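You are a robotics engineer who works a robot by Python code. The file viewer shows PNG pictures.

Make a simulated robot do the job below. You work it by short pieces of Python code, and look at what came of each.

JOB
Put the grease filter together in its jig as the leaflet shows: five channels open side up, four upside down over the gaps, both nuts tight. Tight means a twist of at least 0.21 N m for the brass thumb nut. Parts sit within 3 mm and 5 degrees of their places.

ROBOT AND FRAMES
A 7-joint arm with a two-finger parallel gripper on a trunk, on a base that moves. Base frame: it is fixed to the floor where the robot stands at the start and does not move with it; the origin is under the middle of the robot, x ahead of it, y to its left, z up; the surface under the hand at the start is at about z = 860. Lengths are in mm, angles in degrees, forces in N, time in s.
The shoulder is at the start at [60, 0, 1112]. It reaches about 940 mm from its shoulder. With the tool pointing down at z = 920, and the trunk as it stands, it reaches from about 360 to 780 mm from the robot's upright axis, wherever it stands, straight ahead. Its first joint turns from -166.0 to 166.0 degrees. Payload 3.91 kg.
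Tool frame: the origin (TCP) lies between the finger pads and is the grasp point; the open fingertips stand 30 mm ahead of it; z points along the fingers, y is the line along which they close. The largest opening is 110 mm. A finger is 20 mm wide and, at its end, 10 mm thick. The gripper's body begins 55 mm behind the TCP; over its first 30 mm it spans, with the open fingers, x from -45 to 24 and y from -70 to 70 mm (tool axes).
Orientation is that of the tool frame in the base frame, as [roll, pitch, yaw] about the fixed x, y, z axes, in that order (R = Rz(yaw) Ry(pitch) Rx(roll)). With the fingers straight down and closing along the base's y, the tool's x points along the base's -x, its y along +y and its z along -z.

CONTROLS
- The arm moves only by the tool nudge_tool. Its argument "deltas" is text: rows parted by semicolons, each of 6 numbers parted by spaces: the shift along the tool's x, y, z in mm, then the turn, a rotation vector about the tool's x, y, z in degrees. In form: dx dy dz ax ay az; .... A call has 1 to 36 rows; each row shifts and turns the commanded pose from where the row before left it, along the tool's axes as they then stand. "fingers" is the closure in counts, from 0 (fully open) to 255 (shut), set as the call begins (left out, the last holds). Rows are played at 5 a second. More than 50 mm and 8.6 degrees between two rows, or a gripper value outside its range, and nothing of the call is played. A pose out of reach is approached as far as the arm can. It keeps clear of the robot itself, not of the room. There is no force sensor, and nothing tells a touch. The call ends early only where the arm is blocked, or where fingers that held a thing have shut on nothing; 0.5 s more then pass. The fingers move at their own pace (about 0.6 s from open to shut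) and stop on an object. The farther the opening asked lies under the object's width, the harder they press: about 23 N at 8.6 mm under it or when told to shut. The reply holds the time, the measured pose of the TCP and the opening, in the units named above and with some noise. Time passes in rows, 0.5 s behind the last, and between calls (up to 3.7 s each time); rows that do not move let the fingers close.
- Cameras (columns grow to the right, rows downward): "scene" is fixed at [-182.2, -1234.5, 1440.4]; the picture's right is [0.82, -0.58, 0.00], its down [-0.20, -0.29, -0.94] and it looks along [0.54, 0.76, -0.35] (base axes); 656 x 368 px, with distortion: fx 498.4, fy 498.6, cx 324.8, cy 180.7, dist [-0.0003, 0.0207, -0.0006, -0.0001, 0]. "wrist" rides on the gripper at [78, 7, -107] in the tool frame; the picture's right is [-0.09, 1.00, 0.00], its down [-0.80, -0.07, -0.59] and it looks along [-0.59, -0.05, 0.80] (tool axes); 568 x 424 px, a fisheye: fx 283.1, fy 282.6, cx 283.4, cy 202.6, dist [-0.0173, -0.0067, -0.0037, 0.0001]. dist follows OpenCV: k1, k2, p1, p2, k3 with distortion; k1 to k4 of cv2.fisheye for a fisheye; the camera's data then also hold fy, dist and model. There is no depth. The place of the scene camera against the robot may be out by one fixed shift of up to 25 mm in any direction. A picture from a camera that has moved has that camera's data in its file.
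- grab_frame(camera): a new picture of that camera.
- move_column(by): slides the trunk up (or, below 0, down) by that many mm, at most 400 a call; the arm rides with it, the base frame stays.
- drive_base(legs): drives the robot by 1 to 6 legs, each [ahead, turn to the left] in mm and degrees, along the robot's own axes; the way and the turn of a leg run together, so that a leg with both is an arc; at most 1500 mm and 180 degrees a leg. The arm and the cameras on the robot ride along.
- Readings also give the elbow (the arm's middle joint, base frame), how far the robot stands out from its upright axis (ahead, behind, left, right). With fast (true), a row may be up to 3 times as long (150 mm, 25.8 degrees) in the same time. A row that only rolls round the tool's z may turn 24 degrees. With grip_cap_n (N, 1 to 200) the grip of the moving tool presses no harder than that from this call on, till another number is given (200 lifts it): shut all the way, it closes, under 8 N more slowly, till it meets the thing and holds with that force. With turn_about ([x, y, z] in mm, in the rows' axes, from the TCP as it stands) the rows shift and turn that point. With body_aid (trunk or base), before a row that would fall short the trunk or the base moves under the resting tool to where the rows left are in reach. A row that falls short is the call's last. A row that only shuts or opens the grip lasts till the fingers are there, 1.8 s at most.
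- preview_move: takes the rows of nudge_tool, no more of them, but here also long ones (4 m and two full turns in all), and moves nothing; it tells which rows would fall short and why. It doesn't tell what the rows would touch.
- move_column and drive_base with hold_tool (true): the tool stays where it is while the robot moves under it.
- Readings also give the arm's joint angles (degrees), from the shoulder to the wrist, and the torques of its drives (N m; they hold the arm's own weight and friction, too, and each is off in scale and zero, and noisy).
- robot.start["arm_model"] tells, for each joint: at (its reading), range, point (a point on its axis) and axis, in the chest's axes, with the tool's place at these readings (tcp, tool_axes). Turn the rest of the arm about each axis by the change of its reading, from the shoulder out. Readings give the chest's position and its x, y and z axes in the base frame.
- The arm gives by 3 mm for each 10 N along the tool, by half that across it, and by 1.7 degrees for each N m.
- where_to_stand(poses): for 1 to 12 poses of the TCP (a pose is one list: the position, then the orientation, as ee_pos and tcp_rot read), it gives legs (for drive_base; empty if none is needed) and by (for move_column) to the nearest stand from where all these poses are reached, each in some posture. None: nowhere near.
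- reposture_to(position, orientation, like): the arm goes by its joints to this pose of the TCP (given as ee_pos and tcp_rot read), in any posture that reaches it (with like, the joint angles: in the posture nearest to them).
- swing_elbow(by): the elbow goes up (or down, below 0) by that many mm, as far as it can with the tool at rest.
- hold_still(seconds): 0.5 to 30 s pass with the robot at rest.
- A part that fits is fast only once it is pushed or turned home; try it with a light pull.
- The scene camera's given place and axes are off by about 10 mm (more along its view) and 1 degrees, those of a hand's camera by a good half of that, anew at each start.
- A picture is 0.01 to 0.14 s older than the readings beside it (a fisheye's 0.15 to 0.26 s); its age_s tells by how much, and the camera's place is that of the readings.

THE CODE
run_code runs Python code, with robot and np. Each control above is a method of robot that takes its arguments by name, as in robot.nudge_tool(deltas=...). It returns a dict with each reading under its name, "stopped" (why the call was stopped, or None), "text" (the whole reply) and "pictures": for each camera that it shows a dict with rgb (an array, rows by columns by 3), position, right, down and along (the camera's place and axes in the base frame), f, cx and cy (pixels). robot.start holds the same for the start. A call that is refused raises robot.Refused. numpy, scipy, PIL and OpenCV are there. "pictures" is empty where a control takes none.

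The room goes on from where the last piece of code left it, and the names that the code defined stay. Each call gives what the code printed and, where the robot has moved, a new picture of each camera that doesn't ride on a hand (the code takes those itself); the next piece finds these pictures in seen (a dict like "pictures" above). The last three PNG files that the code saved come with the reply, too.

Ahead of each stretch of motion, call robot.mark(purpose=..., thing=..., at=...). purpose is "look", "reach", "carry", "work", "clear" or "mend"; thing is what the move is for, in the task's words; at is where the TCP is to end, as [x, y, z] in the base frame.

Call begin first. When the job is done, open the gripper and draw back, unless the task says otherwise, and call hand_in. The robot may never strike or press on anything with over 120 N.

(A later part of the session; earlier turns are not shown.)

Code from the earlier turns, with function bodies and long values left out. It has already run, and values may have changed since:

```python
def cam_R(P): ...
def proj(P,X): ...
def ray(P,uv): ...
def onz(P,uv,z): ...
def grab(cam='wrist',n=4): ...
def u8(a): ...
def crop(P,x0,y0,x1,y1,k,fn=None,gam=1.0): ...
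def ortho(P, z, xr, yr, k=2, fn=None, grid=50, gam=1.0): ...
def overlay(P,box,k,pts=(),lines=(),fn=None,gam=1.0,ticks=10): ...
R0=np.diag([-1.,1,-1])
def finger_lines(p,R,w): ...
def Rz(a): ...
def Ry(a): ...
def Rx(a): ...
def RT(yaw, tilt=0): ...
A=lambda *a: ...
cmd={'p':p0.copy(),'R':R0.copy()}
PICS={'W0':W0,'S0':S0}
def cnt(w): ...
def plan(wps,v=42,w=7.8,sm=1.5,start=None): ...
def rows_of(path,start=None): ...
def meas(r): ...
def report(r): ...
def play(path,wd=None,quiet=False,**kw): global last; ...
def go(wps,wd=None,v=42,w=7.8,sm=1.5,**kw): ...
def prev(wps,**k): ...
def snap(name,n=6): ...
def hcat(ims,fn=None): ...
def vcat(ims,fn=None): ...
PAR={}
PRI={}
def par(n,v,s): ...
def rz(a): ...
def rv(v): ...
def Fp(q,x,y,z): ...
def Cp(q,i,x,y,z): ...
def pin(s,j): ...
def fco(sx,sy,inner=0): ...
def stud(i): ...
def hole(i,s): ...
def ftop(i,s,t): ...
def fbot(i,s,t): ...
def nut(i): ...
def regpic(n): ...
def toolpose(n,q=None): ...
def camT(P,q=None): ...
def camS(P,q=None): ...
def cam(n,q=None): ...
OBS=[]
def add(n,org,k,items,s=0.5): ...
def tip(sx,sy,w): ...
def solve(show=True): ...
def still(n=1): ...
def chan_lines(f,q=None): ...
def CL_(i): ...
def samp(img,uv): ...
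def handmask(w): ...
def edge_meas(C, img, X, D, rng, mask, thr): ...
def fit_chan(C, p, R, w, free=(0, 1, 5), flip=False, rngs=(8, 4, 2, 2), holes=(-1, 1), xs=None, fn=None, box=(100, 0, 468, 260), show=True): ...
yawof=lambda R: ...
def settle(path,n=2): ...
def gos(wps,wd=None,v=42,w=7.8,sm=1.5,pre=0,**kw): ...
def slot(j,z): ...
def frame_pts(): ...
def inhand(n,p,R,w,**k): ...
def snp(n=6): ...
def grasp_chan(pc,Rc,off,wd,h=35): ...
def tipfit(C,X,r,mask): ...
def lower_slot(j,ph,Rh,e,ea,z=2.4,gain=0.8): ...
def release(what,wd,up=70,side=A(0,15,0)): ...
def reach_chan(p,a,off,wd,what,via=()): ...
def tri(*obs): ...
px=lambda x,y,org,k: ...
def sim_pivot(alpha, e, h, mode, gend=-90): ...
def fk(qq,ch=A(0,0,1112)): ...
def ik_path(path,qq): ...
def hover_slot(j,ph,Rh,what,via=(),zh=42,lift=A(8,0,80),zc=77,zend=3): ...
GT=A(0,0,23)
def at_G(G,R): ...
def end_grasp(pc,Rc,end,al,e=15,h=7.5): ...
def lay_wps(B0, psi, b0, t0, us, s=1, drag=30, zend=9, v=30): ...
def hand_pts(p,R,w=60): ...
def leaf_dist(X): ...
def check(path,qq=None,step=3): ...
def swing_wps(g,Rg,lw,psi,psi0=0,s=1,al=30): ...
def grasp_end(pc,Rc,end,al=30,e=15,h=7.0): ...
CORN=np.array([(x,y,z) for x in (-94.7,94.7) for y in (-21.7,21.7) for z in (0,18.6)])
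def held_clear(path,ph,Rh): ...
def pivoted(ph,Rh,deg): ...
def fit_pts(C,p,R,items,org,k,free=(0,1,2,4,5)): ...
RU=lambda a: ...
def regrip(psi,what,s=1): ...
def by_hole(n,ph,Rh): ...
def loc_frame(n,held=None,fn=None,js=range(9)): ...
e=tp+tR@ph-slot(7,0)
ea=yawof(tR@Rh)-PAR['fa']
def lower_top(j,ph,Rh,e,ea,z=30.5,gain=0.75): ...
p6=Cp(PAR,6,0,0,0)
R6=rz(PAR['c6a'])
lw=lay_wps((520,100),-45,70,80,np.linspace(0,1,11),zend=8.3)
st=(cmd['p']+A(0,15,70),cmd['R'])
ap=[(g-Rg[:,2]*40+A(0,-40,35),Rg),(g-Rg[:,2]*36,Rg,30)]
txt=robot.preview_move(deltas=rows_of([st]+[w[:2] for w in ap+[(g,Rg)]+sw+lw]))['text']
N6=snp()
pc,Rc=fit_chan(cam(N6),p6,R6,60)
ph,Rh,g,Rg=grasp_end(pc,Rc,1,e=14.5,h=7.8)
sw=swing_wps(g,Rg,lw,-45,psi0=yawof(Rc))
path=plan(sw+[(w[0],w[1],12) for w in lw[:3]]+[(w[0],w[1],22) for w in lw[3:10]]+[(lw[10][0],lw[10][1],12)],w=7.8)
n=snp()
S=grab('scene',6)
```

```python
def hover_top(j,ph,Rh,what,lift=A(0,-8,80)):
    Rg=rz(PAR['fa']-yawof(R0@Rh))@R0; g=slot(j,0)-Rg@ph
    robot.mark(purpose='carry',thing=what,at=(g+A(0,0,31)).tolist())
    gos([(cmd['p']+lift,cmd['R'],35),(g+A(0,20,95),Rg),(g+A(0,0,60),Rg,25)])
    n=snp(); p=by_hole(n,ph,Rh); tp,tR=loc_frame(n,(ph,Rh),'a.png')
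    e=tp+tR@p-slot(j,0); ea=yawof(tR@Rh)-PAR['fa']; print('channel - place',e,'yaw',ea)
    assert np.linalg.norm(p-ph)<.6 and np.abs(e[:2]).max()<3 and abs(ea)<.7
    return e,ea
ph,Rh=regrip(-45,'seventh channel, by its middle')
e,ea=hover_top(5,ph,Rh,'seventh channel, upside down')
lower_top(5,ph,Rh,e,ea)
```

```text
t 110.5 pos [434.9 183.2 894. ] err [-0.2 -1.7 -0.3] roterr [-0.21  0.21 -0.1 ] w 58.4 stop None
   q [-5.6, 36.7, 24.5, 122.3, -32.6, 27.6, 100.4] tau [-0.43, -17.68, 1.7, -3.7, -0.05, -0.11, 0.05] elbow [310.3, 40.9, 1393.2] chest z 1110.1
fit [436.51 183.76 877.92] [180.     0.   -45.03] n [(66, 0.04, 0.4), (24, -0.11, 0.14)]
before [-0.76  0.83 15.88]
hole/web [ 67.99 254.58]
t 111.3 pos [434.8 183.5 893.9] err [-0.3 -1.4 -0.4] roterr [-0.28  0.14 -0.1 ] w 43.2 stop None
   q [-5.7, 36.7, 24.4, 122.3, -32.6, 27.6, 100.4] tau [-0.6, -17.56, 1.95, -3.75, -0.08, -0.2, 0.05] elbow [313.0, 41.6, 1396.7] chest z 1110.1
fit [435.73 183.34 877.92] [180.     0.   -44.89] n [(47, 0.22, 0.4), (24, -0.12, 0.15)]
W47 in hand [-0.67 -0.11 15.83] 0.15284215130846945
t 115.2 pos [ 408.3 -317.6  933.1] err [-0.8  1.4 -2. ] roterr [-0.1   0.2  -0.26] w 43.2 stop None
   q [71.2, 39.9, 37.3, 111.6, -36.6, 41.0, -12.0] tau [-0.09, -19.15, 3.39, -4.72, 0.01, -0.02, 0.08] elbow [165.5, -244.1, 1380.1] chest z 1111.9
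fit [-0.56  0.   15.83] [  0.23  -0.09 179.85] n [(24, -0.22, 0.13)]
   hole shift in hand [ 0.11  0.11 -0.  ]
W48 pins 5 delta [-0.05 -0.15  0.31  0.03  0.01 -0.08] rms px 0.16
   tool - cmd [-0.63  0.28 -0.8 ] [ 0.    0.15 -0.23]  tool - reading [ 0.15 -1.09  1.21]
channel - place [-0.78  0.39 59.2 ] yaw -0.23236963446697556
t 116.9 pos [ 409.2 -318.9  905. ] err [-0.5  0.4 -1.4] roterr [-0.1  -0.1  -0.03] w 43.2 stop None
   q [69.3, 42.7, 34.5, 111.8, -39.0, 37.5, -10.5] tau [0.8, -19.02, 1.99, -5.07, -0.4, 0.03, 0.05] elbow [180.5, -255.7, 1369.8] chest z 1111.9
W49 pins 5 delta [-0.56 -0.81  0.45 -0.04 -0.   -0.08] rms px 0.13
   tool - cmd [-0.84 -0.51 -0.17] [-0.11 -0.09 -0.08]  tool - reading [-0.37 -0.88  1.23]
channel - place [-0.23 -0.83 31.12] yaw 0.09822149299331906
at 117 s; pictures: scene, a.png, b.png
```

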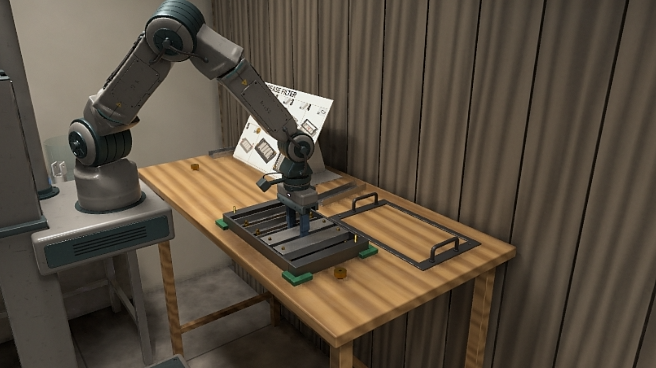

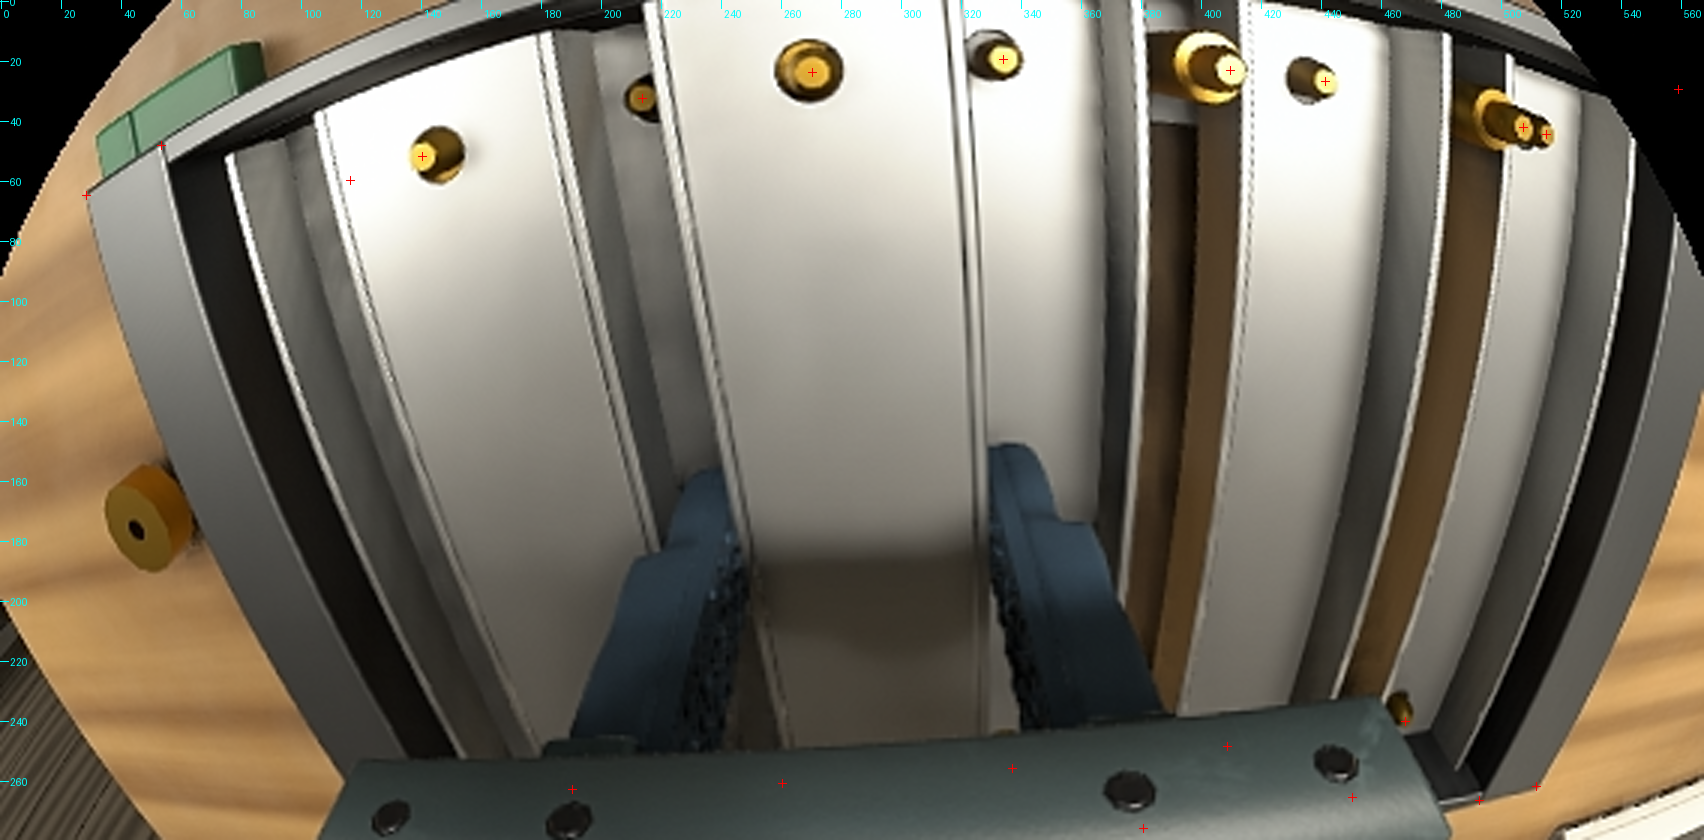

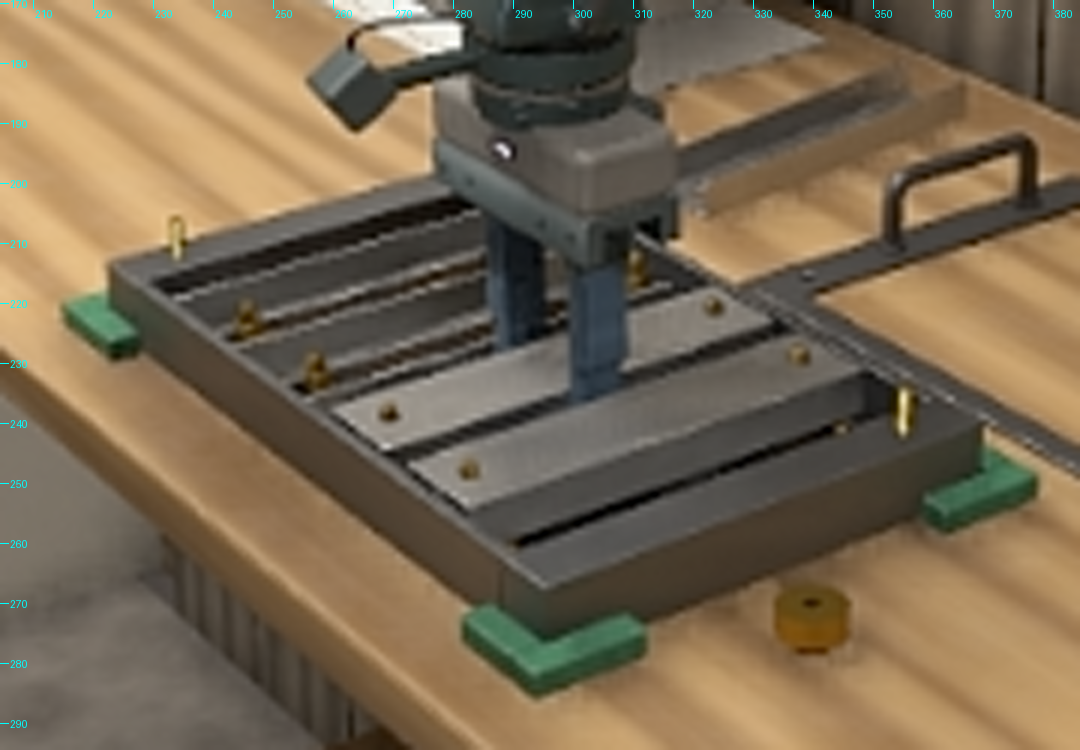

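```python
add(N6,(0,0),3,[(hole(8,-1),(936,703)),(hole(6,1),(861,416)),(ftop(8,-1,-1),(836,653)),(ftop(8,-1,1),(1033,650)),(nut(2),(520,229))])
add('S0',(130,130),4,[(ftop(8,-1,1),(314,84))],s=1)
solve(False); print({k:round(PAR[k],2) for k in PAR if k[:2] in('c8','c9','zt','fx','fy','fa','tx','ty','tz')}); ZT=PAR['zt']
def swing2(g,Rg,lw,yaw1,yaw0,back=(70,130)):
    G=g+Rg@GT; G0=lw[0][0]+lw[0][1]@GT; d=rz(yaw0)@A(1,0,0); Z=lambda P,z:A(P[0],P[1],ZT+z); y=lambda f:yaw0+(yaw1-yaw0)*f
    G1=G-back[0]*d
    return [(*at_G(Z(G-5*d,40),Rg),25),at_G(Z(G1,190),RT(yaw0,-18)),at_G(Z(G1*.3+G0*.7,225),RT(y(.75),-62)),at_G(G0+A(0,0,18),lw[0][1])]
st=(cmd['p']+A(0,15,70),cmd['R'])
for i,lanes in ((9,(((330,130),135),((330,0),-135),((310,50),180),((430,180),90))),(8,(((330,230),135),((320,100),-135),((300,200),180),((430,50),-90)))):
    p=Cp(PAR,i,0,0,0); R=rz(PAR[f'c{i}a']); g,Rg=end_grasp(p,R,-1,30); ph_,Rh_=Rg.T@(p-g),Rg.T@R
    for B0,psi in lanes:
        lw=lay_wps(B0,psi,70,80,np.linspace(0,1,11),s=-1,zend=8.8); yaw1=(psi+360)%360-180; sw=swing2(g,Rg,lw,yaw1,PAR[f'c{i}a'])
        ap=[(g-Rg[:,2]*40+A(0,-40,35),Rg),(g-Rg[:,2]*36,Rg,30),(g,Rg)]
        print('---',i,B0,psi); path=plan(ap+sw+lw+[(slot(3,100),RT(0))],start=st); Q=ik_path(path,last['joint angles']); print(np.round(Q.min(0)),np.round(Q.max(0))); check(path,step=100); held_clear(plan(sw,start=(g,Rg)),ph_,Rh_)
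        print(robot.preview_move(deltas=rows_of([st]+[w[:2] for w in ap+sw+lw]))['text'])
```

```text
{'tx': 1.77, 'ty': -0.2, 'tz': -2.27, 'zt': 859.87, 'fx': 409.32, 'fy': -290.0, 'fa': 0.85, 'c8x': 611.08, 'c8y': 440.07, 'c8a': 0.56, 'c9x': 677.68, 'c9y': -143.48, 'c9a': 8.31}
--- 9 (330, 130) 135
[ 14.  29.  11.  87. -37.  -0. -18.   0.] [ 73.  47.  45. 124.  26. 102.  50.   0.]
0 [ 421. -296.  975.] [ 73.  35.  42. 113. -32.  42. -14.   0.] [270. 321. 169. 205.]
43 [ 409. -261.  960.] [ 59.  30.  26. 119. -22.  36. -18.   0.] [246. 296. 155. 190.]
min clearances hand-leaflet, arm-leaflet, body-table, arm-table [ 68.15  98.38  74.67 115.8 ] max dq [ 8.09  2.62  7.06  5.18  5.93 13.5  11.91]
lowest [ 8. 22. 26. 26. 28. 32. 37. 44. 44. 39. 35. 34. 34. 36. 40. 44. 38. 29.
 23. 21.] leaflet 56
every row is in reach
--- 9 (330, 0) -135
[ -4.  29.  26.  89. -41.  -0. -15.   0.] [ 73.  48.  45. 128. -25. 115.  10.   3.]
0 [ 422. -296.  975.] [ 73.  35.  42. 113. -32.  42. -14.   0.] [270. 320. 169. 205.]
45 [ 409. -261.  960.] [ 62.  30.  30. 119. -25.  37. -15.   0.] [246. 296. 155. 190.]
min clearances hand-leaflet, arm-leaflet, body-table, arm-table [ 67.58  93.52  74.14 115.27] max dq [ 8.96  2.84  7.2   5.28  3.48 13.55  3.4 ]
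lowest [ 8. 23. 26. 26. 29. 33. 39. 45. 41. 36. 34. 34. 37. 43. 41. 31. 23. 21.] leaflet 56
every row is in reach
--- 9 (310, 50) 180
[ 16.  31.  26.  88. -37.  -0. -14.   0.] [ 73.  52.  45. 123.  -2. 115.  32.   0.]
0 [ 422. -296.  975.] [ 73.  35.  42. 113. -32.  42. -14.   0.] [270. 321. 169. 205.]
42 [ 409. -261.  960.] [ 64.  31.  33. 119. -28.  38. -12.   0.] [246. 296. 155. 190.]
min clearances hand-leaflet, arm-leaflet, body-table, arm-table [ 58.55  34.25  74.26 115.39] max dq [ 7.76  3.59  7.16  5.35  4.5  13.53  6.45]
lowest [ 8. 23. 26. 26. 28. 32. 39. 45. 41. 36. 34. 36. 41. 42. 32. 23. 21.] leaflet 59
every row is in reach
--- 9 (430, 180) 90
[  4.  27.  -2.  85. -37.  -0. -21.   0.] [ 73.  42.  45. 131.  59.  94.  75.   0.]
0 [ 422. -296.  975.] [ 73.  35.  42. 113. -32.  42. -14.   0.] [270. 320. 169. 205.]
52 [ 409. -261.  960.] [ 55.  29.  22. 119. -18.  36. -21.   0.] [246. 296. 155. 190.]
min clearances hand-leaflet, arm-leaflet, body-table, arm-table [ 78.83 137.99  74.13 115.26] max dq [11.04  4.13  8.23  6.53  8.15 13.55  9.35]
lowest [ 8. 23. 26. 26. 28. 32. 38. 45. 45. 41. 38. 35. 34. 33. 34. 35. 38. 42.
 45. 40. 33. 27. 22. 21.] leaflet 44
every row is in reach
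--- 8 (330, 230) 135
[-42.  20.  14.  66. -66.  16. -13.   0.] [ 73.  56.  56. 136.  24.  84. 103.   0.]
0 [ 411. -290.  976.] [ 73.  34.  42. 114. -32.  43. -13.   0.] [271. 320. 171. 206.]
57 [ 409. -261.  960.] [ 67.  33.  38. 119. -31.  39.  -9.   0.] [246. 296. 155. 190.]
min clearances hand-leaflet, arm-leaflet, body-table, arm-table [ 54.79  93.28  76.13 117.15] max dq [11.42  4.26  7.45  6.    9.7   8.76 11.42]
lowest [ 8. 23. 26. 26. 28. 32. 38. 45. 43. 38. 35. 34. 35. 39. 44. 40. 30. 23.
 21.] leaflet 23
every row is in reach
--- 8 (320, 100) -135
[-42.  20.  14.  65. -66.  16. -26.   0.] [ 73.  55.  50. 136. -12. 115. 103.  21.]
0 [ 411. -290.  976.] [ 73.  34.  42. 114. -32.  43. -13.   0.] [271. 320. 171. 206.]
61 [ 409. -261.  960.] [ 49.  28.  15. 119. -12.  35. -26.   0.] [246. 296. 155. 190.]
min clearances hand-leaflet, arm-leaflet, body-table, arm-table [ 54.48 101.98  75.26 116.35] max dq [11.39  4.28  8.7   5.94  9.61 12.19 11.37]
lowest [ 8. 23. 26. 26. 28. 32. 38. 45. 43. 38. 35. 34. 35. 38. 44. 40. 30. 23.
 21.] leaflet 23
would fall short: row 7, 8 (row 7: joint 6 at its end (1 is at the shoulder); short by 20.0 mm and 5.0 degrees; another posture of the arm reaches the last pose; with body_aid the robot looks for a place from which the rows are in reach)
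--- 8 (300, 200) 180
[-42.  20.  14.  65. -66.  16. -13.   0.] [ 73.  62.  52. 136.   6. 107. 103.   0.]
0 [ 411. -290.  976.] [ 73.  34.  42. 114. -32.  43. -13.   0.] [271. 320. 171. 206.]
58 [ 409. -261.  960.] [ 72.  35.  43. 119. -37.  41.  -5.   0.] [246. 296. 155. 190.]
min clearances hand-leaflet, arm-leaflet, body-table, arm-table [ 54.86  42.98  76.29 117.3 ] max dq [11.42  4.26  7.46  6.01  9.71 10.42 11.43]
lowest [ 8. 23. 26. 26. 28. 32. 39. 45. 42. 36. 35. 36. 41. 42. 32. 23. 21.] leaflet 23
every row is in reach
--- 8 (430, 50) -90
[-42.  20.  13.  61. -66.  16. -26.   0.] [ 73.  56.  47. 136. -13. 115. 103.   9.]
0 [ 411. -290.  976.] [ 73.  34.  42. 114. -32.  43. -13.   0.] [271. 320. 171. 206.]
65 [ 409. -261.  960.] [ 50.  28.  16. 119. -13.  35. -25.   0.] [246. 296. 155. 190.]
min clearances hand-leaflet, arm-leaflet, body-table, arm-table [ 54.96 153.4   76.54 117.53] max dq [11.43  4.25  9.26  7.1   9.73  9.88 11.44]
lowest [ 8. 23. 26. 26. 28. 32. 38. 45. 45. 40. 37. 35. 33. 33. 34. 37. 40. 45.
 42. 34. 27. 22. 21.] leaflet 23
every row is in reach
at 117 s; pictures: scene
```

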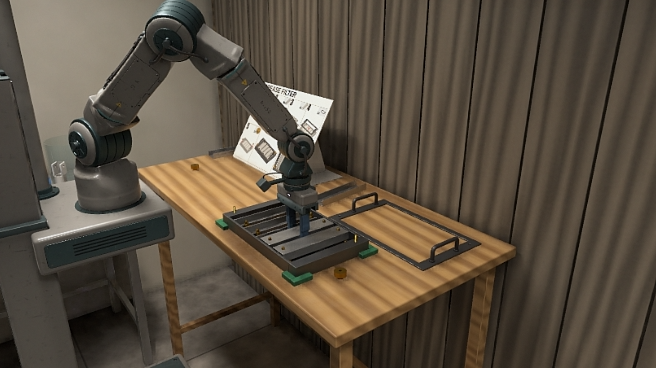

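```python
def box_dist(X,lo,hi): return np.linalg.norm(np.maximum(0,np.maximum(A(*lo)-X,X-A(*hi))),axis=1)
def obst(X): return np.min([box_dist(X,(303,-466,0),(516,-114,ZT+37)),box_dist(X,(328,-136,0),(337,-127,ZT+50)),box_dist(X,(610,-275,0),(720,-245,ZT+55)),box_dist(X,(400,330,0),(431,361,ZT+17))],0)
def swing2(g,Rg,lw,yaw1,yaw0,back=70,up=0):
    G=g+Rg@GT; G0=lw[0][0]+lw[0][1]@GT; d=rz(yaw0)@A(1,0,0); Z=lambda P,z:A(P[0],P[1],ZT+z); y=lambda f:yaw0+(yaw1-yaw0)*f
    G1=G-back*d
    return [(*at_G(Z(G-5*d,40),Rg),25),at_G(Z(G1,180+up),RT(yaw0,-18)),at_G(Z(G1*.3+G0*.7,215+up),RT(y(.75),-62)),at_G(G0+A(0,0,18),lw[0][1])]
p9=Cp(PAR,9,0,0,0); R9=rz(PAR['c9a']); g,Rg=end_grasp(p9,R9,-1,30); ph_,Rh_=Rg.T@(p9-g),Rg.T@R9
lw=lay_wps((330,140),135,70,80,np.linspace(0,1,11),s=-1,zend=8.5); sw=swing2(g,Rg,lw,-45,PAR['c9a'],up=35)
ap=[(g-Rg[:,2]*36+A(-30,-25,25),Rg),(g-Rg[:,2]*36,Rg,30)]
path=plan(ap,start=st)+[(g,Rg)]; print('hand',np.round([obst(hand_pts(p,R)).min() for p,R in path]))
path=plan(sw+lw,start=(g,Rg)); print('hand',np.round([obst(hand_pts(p,R)).min() for p,R in path])); check(path,step=100)
path=plan(sw,start=(g,Rg)); print('channel',np.round([obst(p+(ph_+CORN@Rh_.T)@R.T).min() for p,R in path]))
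release('seventh channel',48)
robot.mark(purpose='reach',thing='eighth channel, by its end',at=g.tolist())
gos(ap,wd=60)
N9=snp(); pc,Rc=fit_chan(cam(N9),p9,R9,60)
overlay(cam(N9),(0,0,568,260),3,lines=chan_lines(lambda x,y,z:pc+Rc@A(x,y,z)),pts=frame_pts(),fn='a.png',ticks=20)
```

```text
hand [47. 41. 35. 29. 25. 33. 45. 51. 25.]
hand [ 34.  51.  53.  66.  87. 114. 142. 164. 170. 173. 177. 181. 189. 201.
 211. 198. 176. 156. 135. 133. 128. 121. 114. 107. 100.  91.  80.  69.
  59.  55.]
0 [ 583. -157.  902.] [ 42.  43.  25. 115. -43.  -0.   8.   0.] [ 77. 140.  71. 112.]
29 [478.  -8. 891.] [ 11.  35.  12. 122. -16.  24.  59.   0.] [ 65. 121.  86. 122.]
min clearances hand-leaflet, arm-leaflet, body-table, arm-table [ 65.5   97.25  70.73 111.86] max dq [ 6.66  3.28  7.83  5.75  6.28 14.1   6.58]
channel [ 63.  58.  51.  60.  81.  83.  79.  78.  86.  76.  46.  27.  43.  64.
  89. 116. 149. 189. 185. 176.]
t 119.1 pos [ 409.8 -306.   977.3] err [ 0.1 -1.7  0.9] roterr [-0.1  -0.1  -0.03] w 47.5 stop None
   q [73.6, 34.7, 41.5, 112.5, -32.5, 44.7, -14.1] tau [0.34, -16.94, 3.25, -5.6, 0.07, 0.09, -0.03] elbow [154.7, -223.7, 1409.8] chest z 1112.0
t 121.3 pos [ 566.  -162.4  921.4] err [-0.3 -2.6 -3.1] roterr [ 0.07  0.11 -0.16] w 60.7 stop None
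   q [47.0, 39.7, 28.9, 118.0, -35.0, 1.4, -1.2] tau [-0.2, -18.79, 2.4, -4.28, -0.01, -0.58, 0.01] elbow [257.0, -186.0, 1383.0] chest z 1112.1
fit [ 679.53 -141.89  859.87] [0.   0.   8.71] n [(86, 0.57, 0.79), (42, 0.15, 0.3)]
at 121 s; pictures: scene, a.png
```

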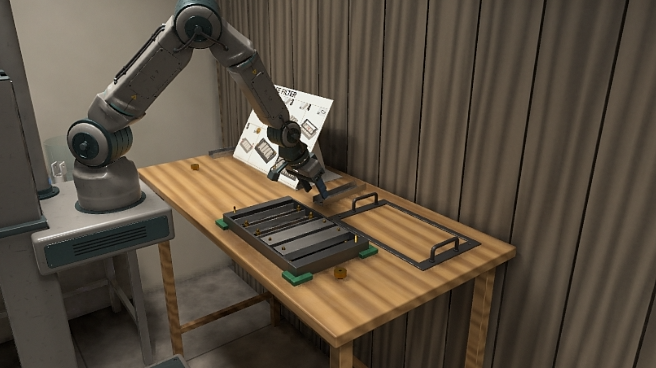

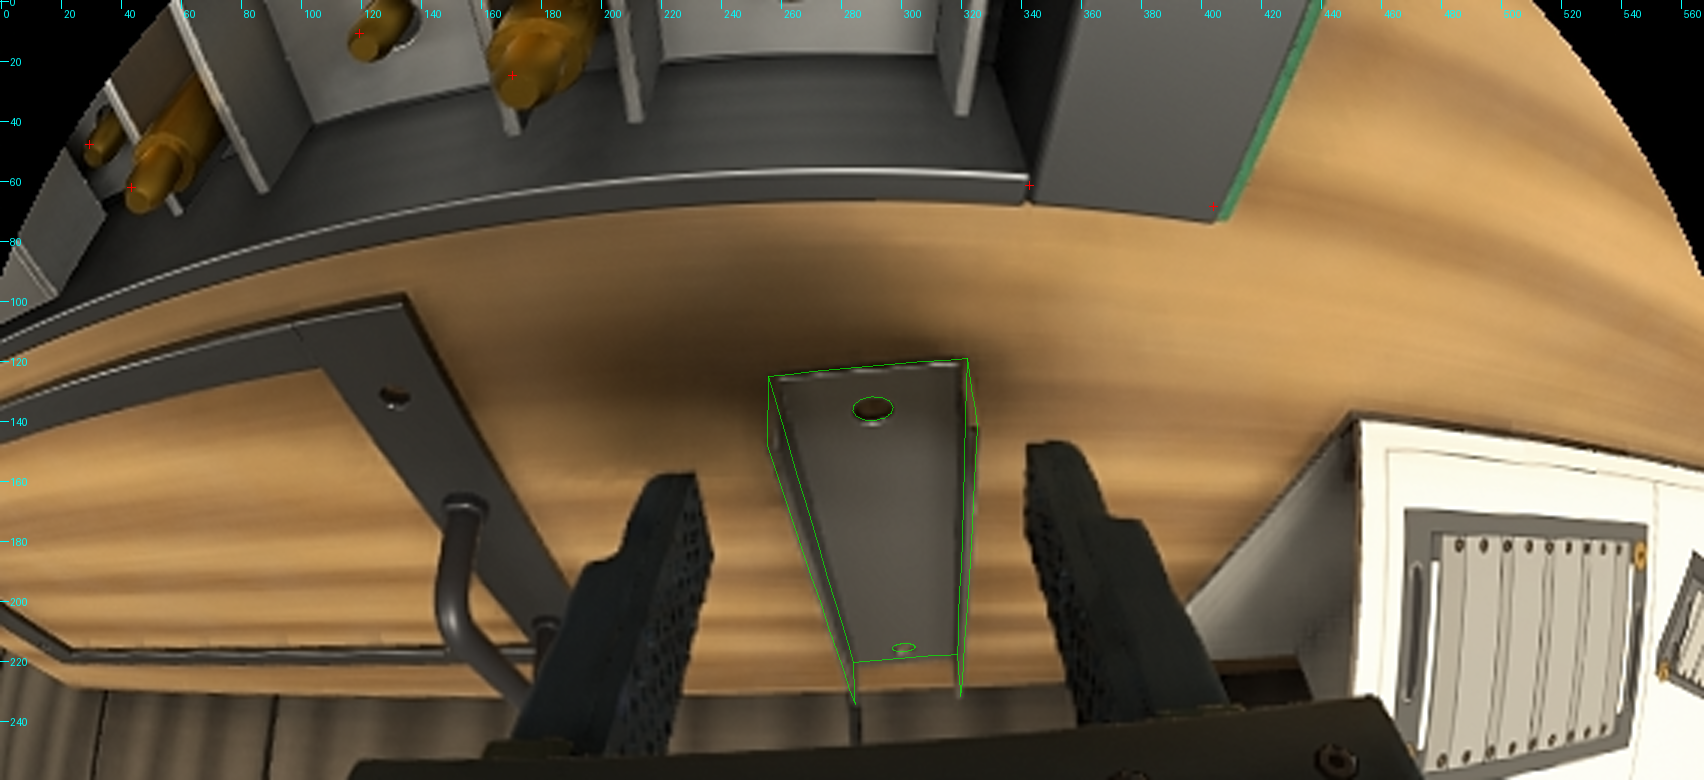

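```python
add(N9,(0,0),3,[(pin(1,1),(519,93),1),(pin(1,2),(363,47),1),(pin(1,3),(138,200),.7),(pin(1,4),(93,157),.7),(fco(1,1),(1217,223),.7),(fco(1,1,1),(1031,202),.7),(hole(9,-1),(873,410)),(hole(9,1),(904,648)),(ftop(9,-1,1),(976,427)),(ftop(9,1,1),(961,698),.8)])
for n,P in PICS.items():
    if 'auto' in P and n not in {o[0] for o in OBS}:
        for f,u in zip(*P['auto']):
            if np.linalg.norm(proj(cam(n),f(PAR))-u)<2.5 and 30<u[0]<530: OBS.append((n,f,u,.5))
def loosen(n):
    for k in 'xyz': PRI[n+'_t'+k]=(0,.8); PRI[n+'_r'+k]=(0,.12)
for n in {o[0] for o in OBS}-{'W1','W2','T','S0'}: loosen(n)
solve(); ZT=PAR['zt']
pc,Rc=fit_chan(cam(N9),Cp(PAR,9,0,0,0),rz(PAR['c9a']),60); print(toolpose(N9)[0]-cmd['p'])
```

```text
tx=1.95(0.39) rx=0.66(0.05) Stx=-2.03(5.03) Srx=-0.34(0.21) ty=-0.08(0.22) ry=-0.72(0.08) Sty=-11.26(4.14) Sry=0.39(0.27) tz=-2.53(0.58) rz=0.66(0.06) Stz=1.64(5.74) Srz=-0.93(0.17) zt=859.72(0.70) fx=409.46(0.41) fy=-289.97(0.25) fa=0.85(0.06) FL=173.08(0.28) FW=102.77(0.19) BW=26.84(0.25) FH=31.10(0.44) PX=79.88(0.12) PP=28.90(0.05) H1=13.98(0.44) H2=37.08(0.44) SX=74.90(0.18) SY=159.69(0.27) SH=49.33(0.45) CL=94.63(0.14) CW=21.71(0.09) CH=18.62(0.20) PW=9.80(0.21) PZ=29.83(0.29) dW=0.37(0.27) NH=15.90(0.46) c1x=436.16(0.41) c1y=-42.51(0.34) c1a=-11.23(0.10) c2x=369.35(0.42) c2y=40.61(0.43) c2a=0.34(0.20) c3x=389.15(0.45) c3y=125.20(0.46) c3a=2.30(0.19) c4x=388.30(0.49) c4y=198.84(0.48) c4a=3.21(0.18) c5x=363.78(0.52) c5y=270.72(0.54) c5a=2.10(0.18) c6x=384.77(0.59) c6y=419.98(0.66) c6a=3.13(0.28) c7x=530.49(0.54) c7y=305.93(0.56) c7a=91.76(0.17) c8x=611.48(0.66) c8y=440.33(1.18) c8a=0.55(0.61) c9x=676.65(0.86) c9y=-142.76(0.54) c9a=8.65(0.22) n1x=394.04(0.68) n1y=-508.89(0.92) n2x=414.77(0.56) n2y=345.36(0.59)
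S0 rms 0.35 [(3, [1.4, 0.3])] [0, 0, 0, 0, 0, 0]
T rms 0.30 [] [0, 0, 0, 0, 0, 0]
W0 rms 0.34 [(5, [-0.8, 1.8])] [0.37, 0.43, 0.22, -0.04, 0.03, 0.03]
W1 rms 0.32 [] [-0.92, -0.31, 0.32, 0.07, -0.06, 0.06]
W13 rms 0.12 [] [0.37, 0.21, 0.34, 0.01, 0.01, -0.03]
W14 rms 0.07 [] [0.21, -0.23, 0.04, -0.0, 0.0, 0.01]
W18 rms 0.12 [] [-0.25, 0.07, -0.07, 0.04, 0.0, 0.03]
W19 rms 0.29 [] [-0.17, 0.16, -0.16, -0.05, -0.01, 0.03]
W2 rms 0.31 [] [-1.19, 0.33, 0.32, 0.12, -0.07, 0.13]
W20 rms 0.42 [(1, [0.0, -1.4])] [-0.41, 0.18, -0.23, -0.07, 0.0, 0.08]
W23 rms 0.07 [] [0.47, 0.23, -0.09, -0.01, -0.01, -0.0]
W24 rms 0.12 [] [0.24, 0.78, 0.51, -0.02, 0.02, 0.01]
W25 rms 0.24 [] [-0.12, -0.62, 0.26, -0.03, 0.05, 0.02]
W28 rms 0.13 [] [0.45, -0.01, 0.58, -0.0, 0.02, -0.0]
W29 rms 0.12 [] [-0.03, -0.32, 0.83, -0.02, 0.02, 0.02]
W4 rms 0.20 [] [-0.33, -0.22, -0.17, -0.02, 0.02, -0.0]
W40 rms 0.12 [] [-0.12, -0.4, -0.15, -0.01, 0.0, -0.0]
W41 rms 0.11 [] [0.03, 0.23, 0.36, 0.0, 0.02, -0.04]
W42 rms 0.42 [] [0.67, 0.57, -0.33, 0.0, -0.0, -0.02]
W48 rms 0.17 [] [0.21, 0.05, -0.12, 0.02, -0.0, -0.03]
W49 rms 0.13 [] [-0.26, -0.61, -0.03, -0.03, -0.01, -0.02]
W50 rms 0.33 [] [-1.46, -0.66, -1.09, 0.02, -0.08, -0.02]
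W6 rms 0.02 [] [0.01, -0.09, -0.02, -0.0, 0.0, -0.0]
W7 rms 0.23 [] [0.53, 0.29, -1.03, 0.04, -0.04, -0.05]
W8 rms 0.08 [] [-0.1, 0.05, 0.27, 0.04, 0.01, -0.07]
fit [ 677.07 -142.86  859.72] [0.   0.   8.61] n [(86, 0.43, 0.84), (42, 0.17, 0.3)]
[-1.56 -2.17 -2.62]
at 121 s; pictures: none, as the robot has not moved
```

```python
def grasp_end(pc,Rc,end,al=30,e=15,h=7.0,off=A(0,0,0)):
    g,Rg=end_grasp(pc,Rc,end,al,e,h); g=g+off
    gos([(g-Rg[:,2]*14,Rg,22),(g,Rg,12)])
    n=snp(); p,R=fit_chan(cam(n),pc,Rc,last['width'],fn='a.png'); C=cam(n)
    hv=samp(C['rgb'][...,2],proj(C,[p+R@A(end*80,0,1),p+R@A(end*68,0,1)])); print('hole/web',hv)
    if np.linalg.norm(p-pc)>4.5 or hv[1]-hv[0]<10: raise RuntimeError('channel not where expected')
    play(still(2),wd=0); n=snp(); p,R=fit_chan(cam(n),p,R,last['width'],fn='a.png'); tp,tR=toolpose(n)
    print(n,'tip in channel',R.T@(tp+tR@A(0,0,30)-p)); return tR.T@(p-tp),tR.T@R,g,Rg
ph,Rh,g,Rg=grasp_end(pc,Rc,-1,e=14.5,h=7.5,off=A(.8,1.1,1.3))
S=grab('scene',6); overlay(camS(S),(230,130,400,250),7,fn='b.png',gam=.8)
```

```text
t 122.5 pos [ 584.6 -157.   893.2] err [ 0.8 -1.  -1.3] roterr [-0.01  0.1  -0.11] w 60.7 stop None
   q [42.0, 43.8, 24.5, 114.7, -34.8, -0.7, -1.2] tau [-0.39, -19.8, 2.54, -4.19, 0.04, -0.66, 0.06] elbow [286.0, -179.6, 1361.2] chest z 1112.1
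fit [ 679.81 -143.42  859.72] [0.   0.   7.83] n [(54, 0.35, 1.0), (31, 0.24, 0.27)]
hole/web [ 4.32 50.01]
t 123.3 pos [ 584.6 -157.   893.1] err [ 0.8 -1.  -1.4] roterr [-0.01  0.1  -0.11] w 43.5 stop None
   q [41.9, 43.8, 24.5, 114.7, -34.8, -0.8, -1.2] tau [0.31, -19.57, 2.75, -4.36, -0.02, -0.75, -0.04] elbow [286.0, -179.6, 1361.2] chest z 1112.1
fit [ 679.9  -143.45  859.72] [0.   0.   7.81] n [(46, 0.39, 0.93), (31, 0.29, 0.26)]
W52 tip in channel [-82.07   0.11   8.36]
at 123 s; pictures: scene, a.png, b.png
```

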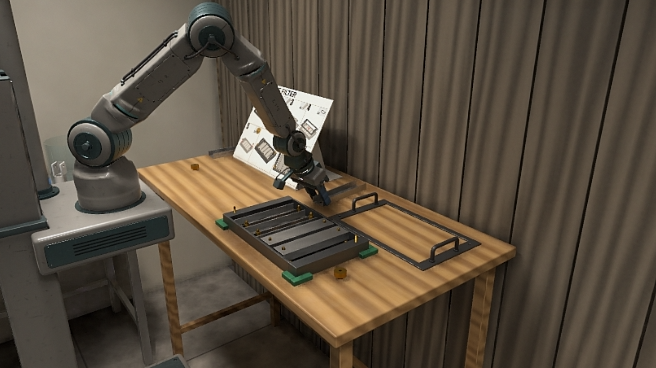

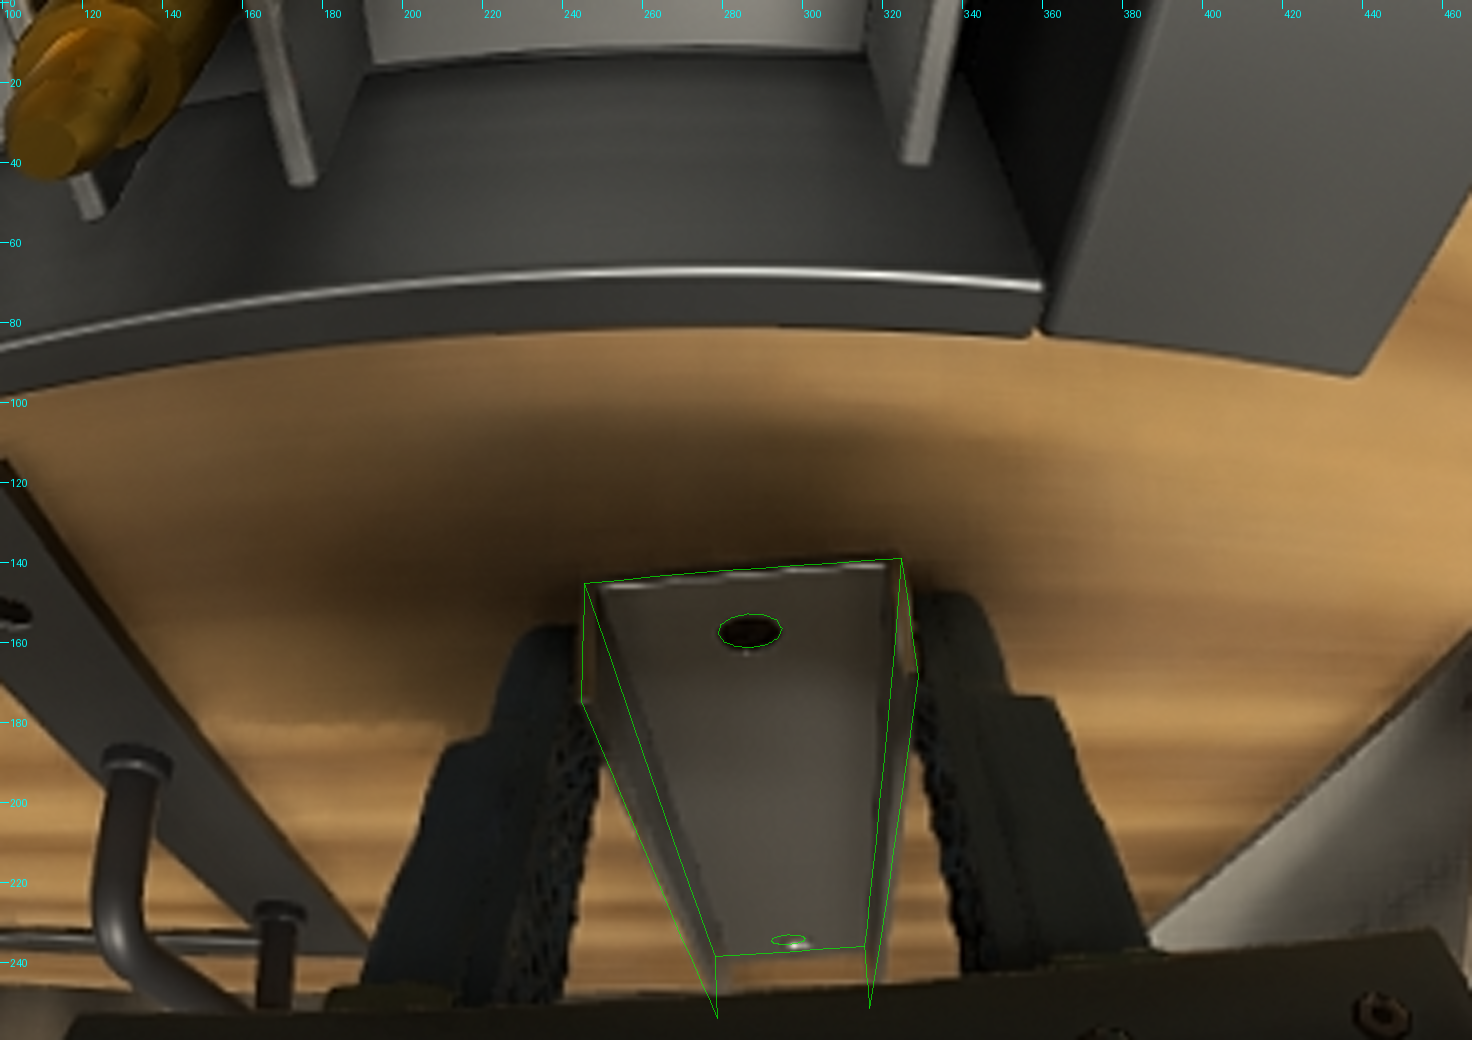

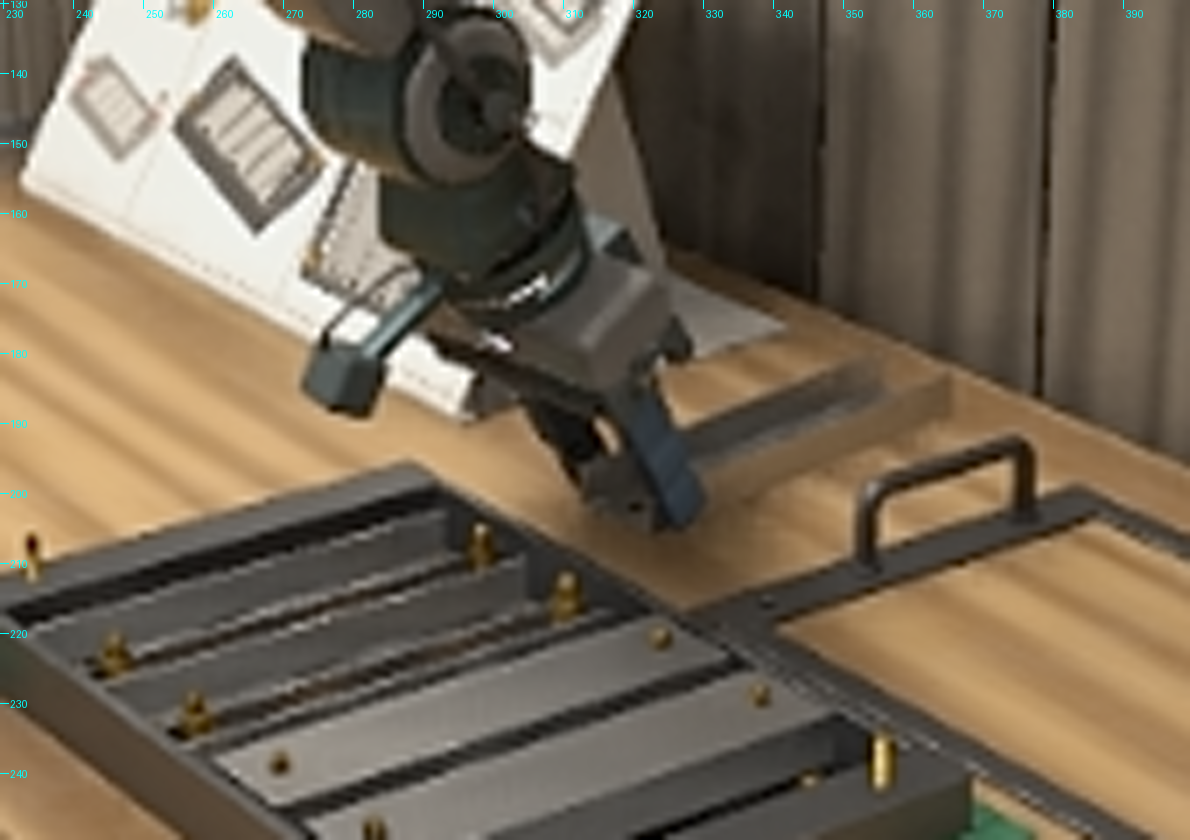

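```python
def flip(sw,lw,what):
    robot.mark(purpose='work',thing=what,at=lw[-1][0].tolist())
    lay=[(w[0],w[1],12) for w in lw[:3]]+[(w[0],w[1],22) for w in lw[3:10]]+[(lw[10][0],lw[10][1],12)]
    path=plan(sw+lay,w=8.0)
    if len(path)<=36: play(path)
    else: go(sw); go(lay)
    n=snp(); overlay(cam(n),(100,0,468,260),3,fn='a.png',ticks=20)
    S=grab('scene',6); overlay(camS(S),(150,110,330,230),6,fn='b.png',gam=.8); return n
sw=swing2(g,Rg,lw,-45,8.6,up=38)
n=flip(sw,lw,'eighth channel, turning it upside down')
```

```text
t 130.5 pos [477.7  -8.7 892.8] err [-0.8 -0.2  1.4] roterr [ 0.21  0.07 -0.2 ] w 43.6 stop None
   q [8.1, 34.7, 8.0, 122.4, -10.8, 23.7, 53.6] tau [0.27, -16.47, 0.37, -3.94, -0.03, -0.11, 0.06] elbow [304.9, -27.7, 1402.4] chest z 1112.1
at 131 s; pictures: scene, a.png, b.png
```

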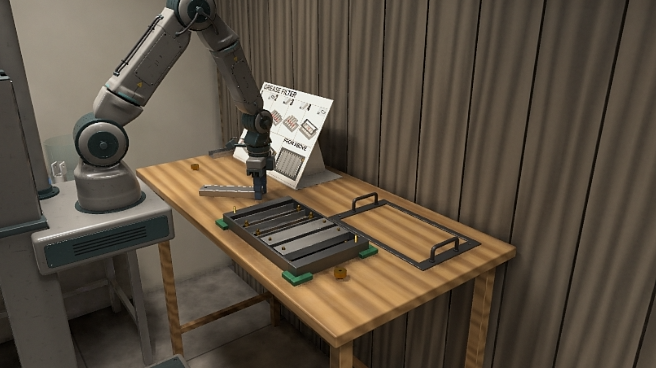

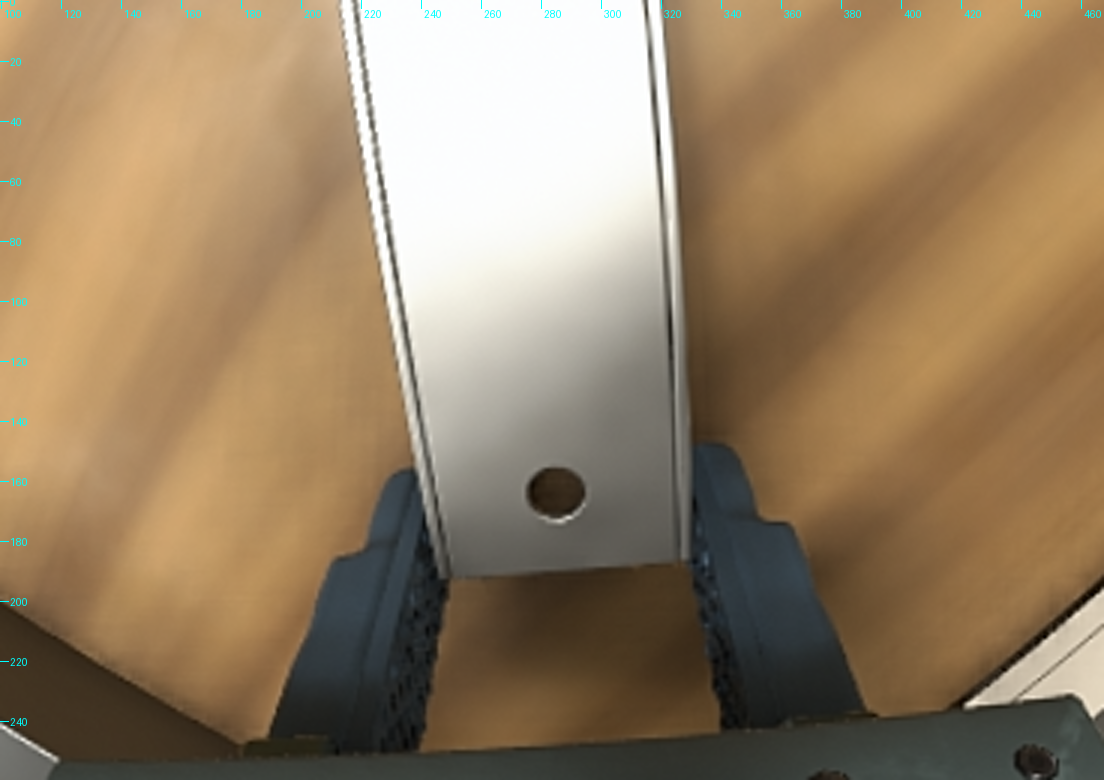

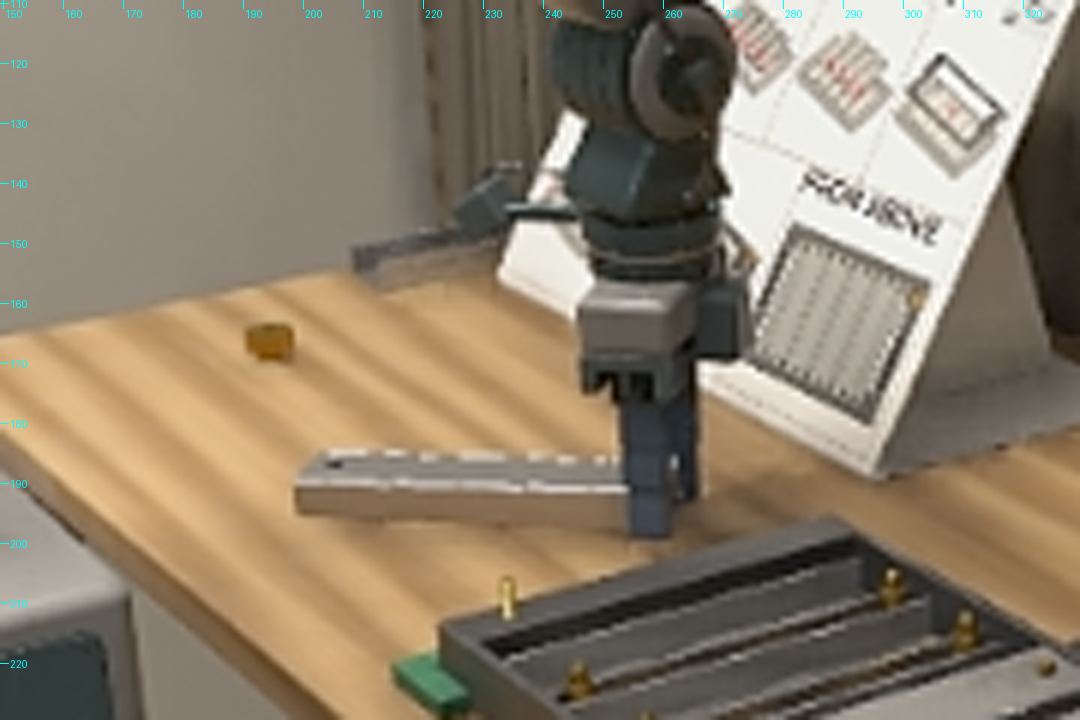

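```python
p_,R_=inhand(n,A(90,0,14),R0@RU(0),43.5,free=(0,1,2,4,5)); print(p_); assert abs(p_[0]-90)<3
ph,Rh=regrip(135,'eighth channel, by its middle',s=-1)
e,ea=hover_top(3,ph,Rh,'eighth channel, upside down')
lower_top(3,ph,Rh,e,ea)
```

```text
fit [92.47 -0.33 14.95] [ -0.    3.2 179.9] n [(34, 0.03, 0.21), (24, 0.05, 0.19)]
[92.47 -0.33 14.95]
t 132.7 pos [415.2  54.  891.4] err [ 0.3 -1.1 -3.3] roterr [-0.07 -0.21 -0.1 ] w 58.3 stop None
   q [-2.8, 30.2, 6.6, 133.5, -11.9, 16.6, 65.1] tau [0.37, -15.23, 0.61, -3.44, 0.07, 0.08, -0.01] elbow [281.5, 13.5, 1421.4] chest z 1112.1
fit [412.51  56.98 878.35] [180.     0.   -45.04] n [(67, 0.12, 0.56), (21, -0.22, 0.11)]
before [ 3.79 -0.08 14.5 ]
hole/web [ 60.11 254.67]
t 133.5 pos [415.   53.8 891.5] err [ 0.1 -1.3 -3.2] roterr [-0.28  0.14 -0.2 ] w 43.4 stop None
   q [-3.1, 30.2, 6.4, 133.3, -11.9, 17.2, 65.3] tau [-0.35, -15.67, -0.28, -2.94, -0.05, -0.08, 0.1] elbow [284.6, 17.6, 1421.5] chest z 1112.2
fit [411.91  56.85 878.35] [180.     0.   -45.16] n [(46, 0.32, 0.33), (20, -0.21, 0.17)]
W55 in hand [ 4.12 -0.32 14.91] -0.03742574074282601
t 136.6 pos [ 413.7 -262.2  932.2] err [ 0.6 -1.5 -2.4] roterr [-0.2   0.1  -0.08] w 43.4 stop None
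   q [49.2, 31.8, 15.4, 118.4, -15.8, 31.7, -23.3] tau [-0.21, -18.38, 0.78, -4.71, 0.03, 0.02, 0.05] elbow [216.6, -167.2, 1417.3] chest z 1112.4
fit [ 4.14 -0.28 14.91] [   0.23   -0.11 -179.96] n [(20, -0.29, 0.22)]
   hole shift in hand [ 0.02  0.04 -0.  ]
W56 pins 5 delta [-0.97  0.29 -0.4  -0.05 -0.01  0.02] rms px 0.17
   tool - cmd [-0.69 -0.62 -2.13] [-0.15  0.04  0.  ]  tool - reading [-1.24  0.89  0.3 ]
channel - place [-0.72 -0.62 57.88] yaw 0.0017143165071639155
t 138.3 pos [ 412.3 -261.7  906.4] err [-1.4 -1.5 -0.9] roterr [-0.2   0.1  -0.08] w 43.4 stop None
   q [47.8, 35.0, 13.7, 118.5, -17.1, 28.2, -22.1] tau [0.06, -18.86, 1.14, -4.46, -0.02, 0.01, 0.04] elbow [235.1, -177.5, 1403.3] chest z 1112.4
W57 pins 6 delta [-0.36 -0.39 -0.56 -0.06  0.   -0.01] rms px 0.10
   tool - cmd [-1.08 -1.26 -0.96] [-0.18  0.03 -0.05]  tool - reading [ 0.3   0.22 -0.1 ]
channel - place [-0.55 -0.83 31.67] yaw -0.04842883798133368
at 138 s; pictures: scene, a.png, b.png
```

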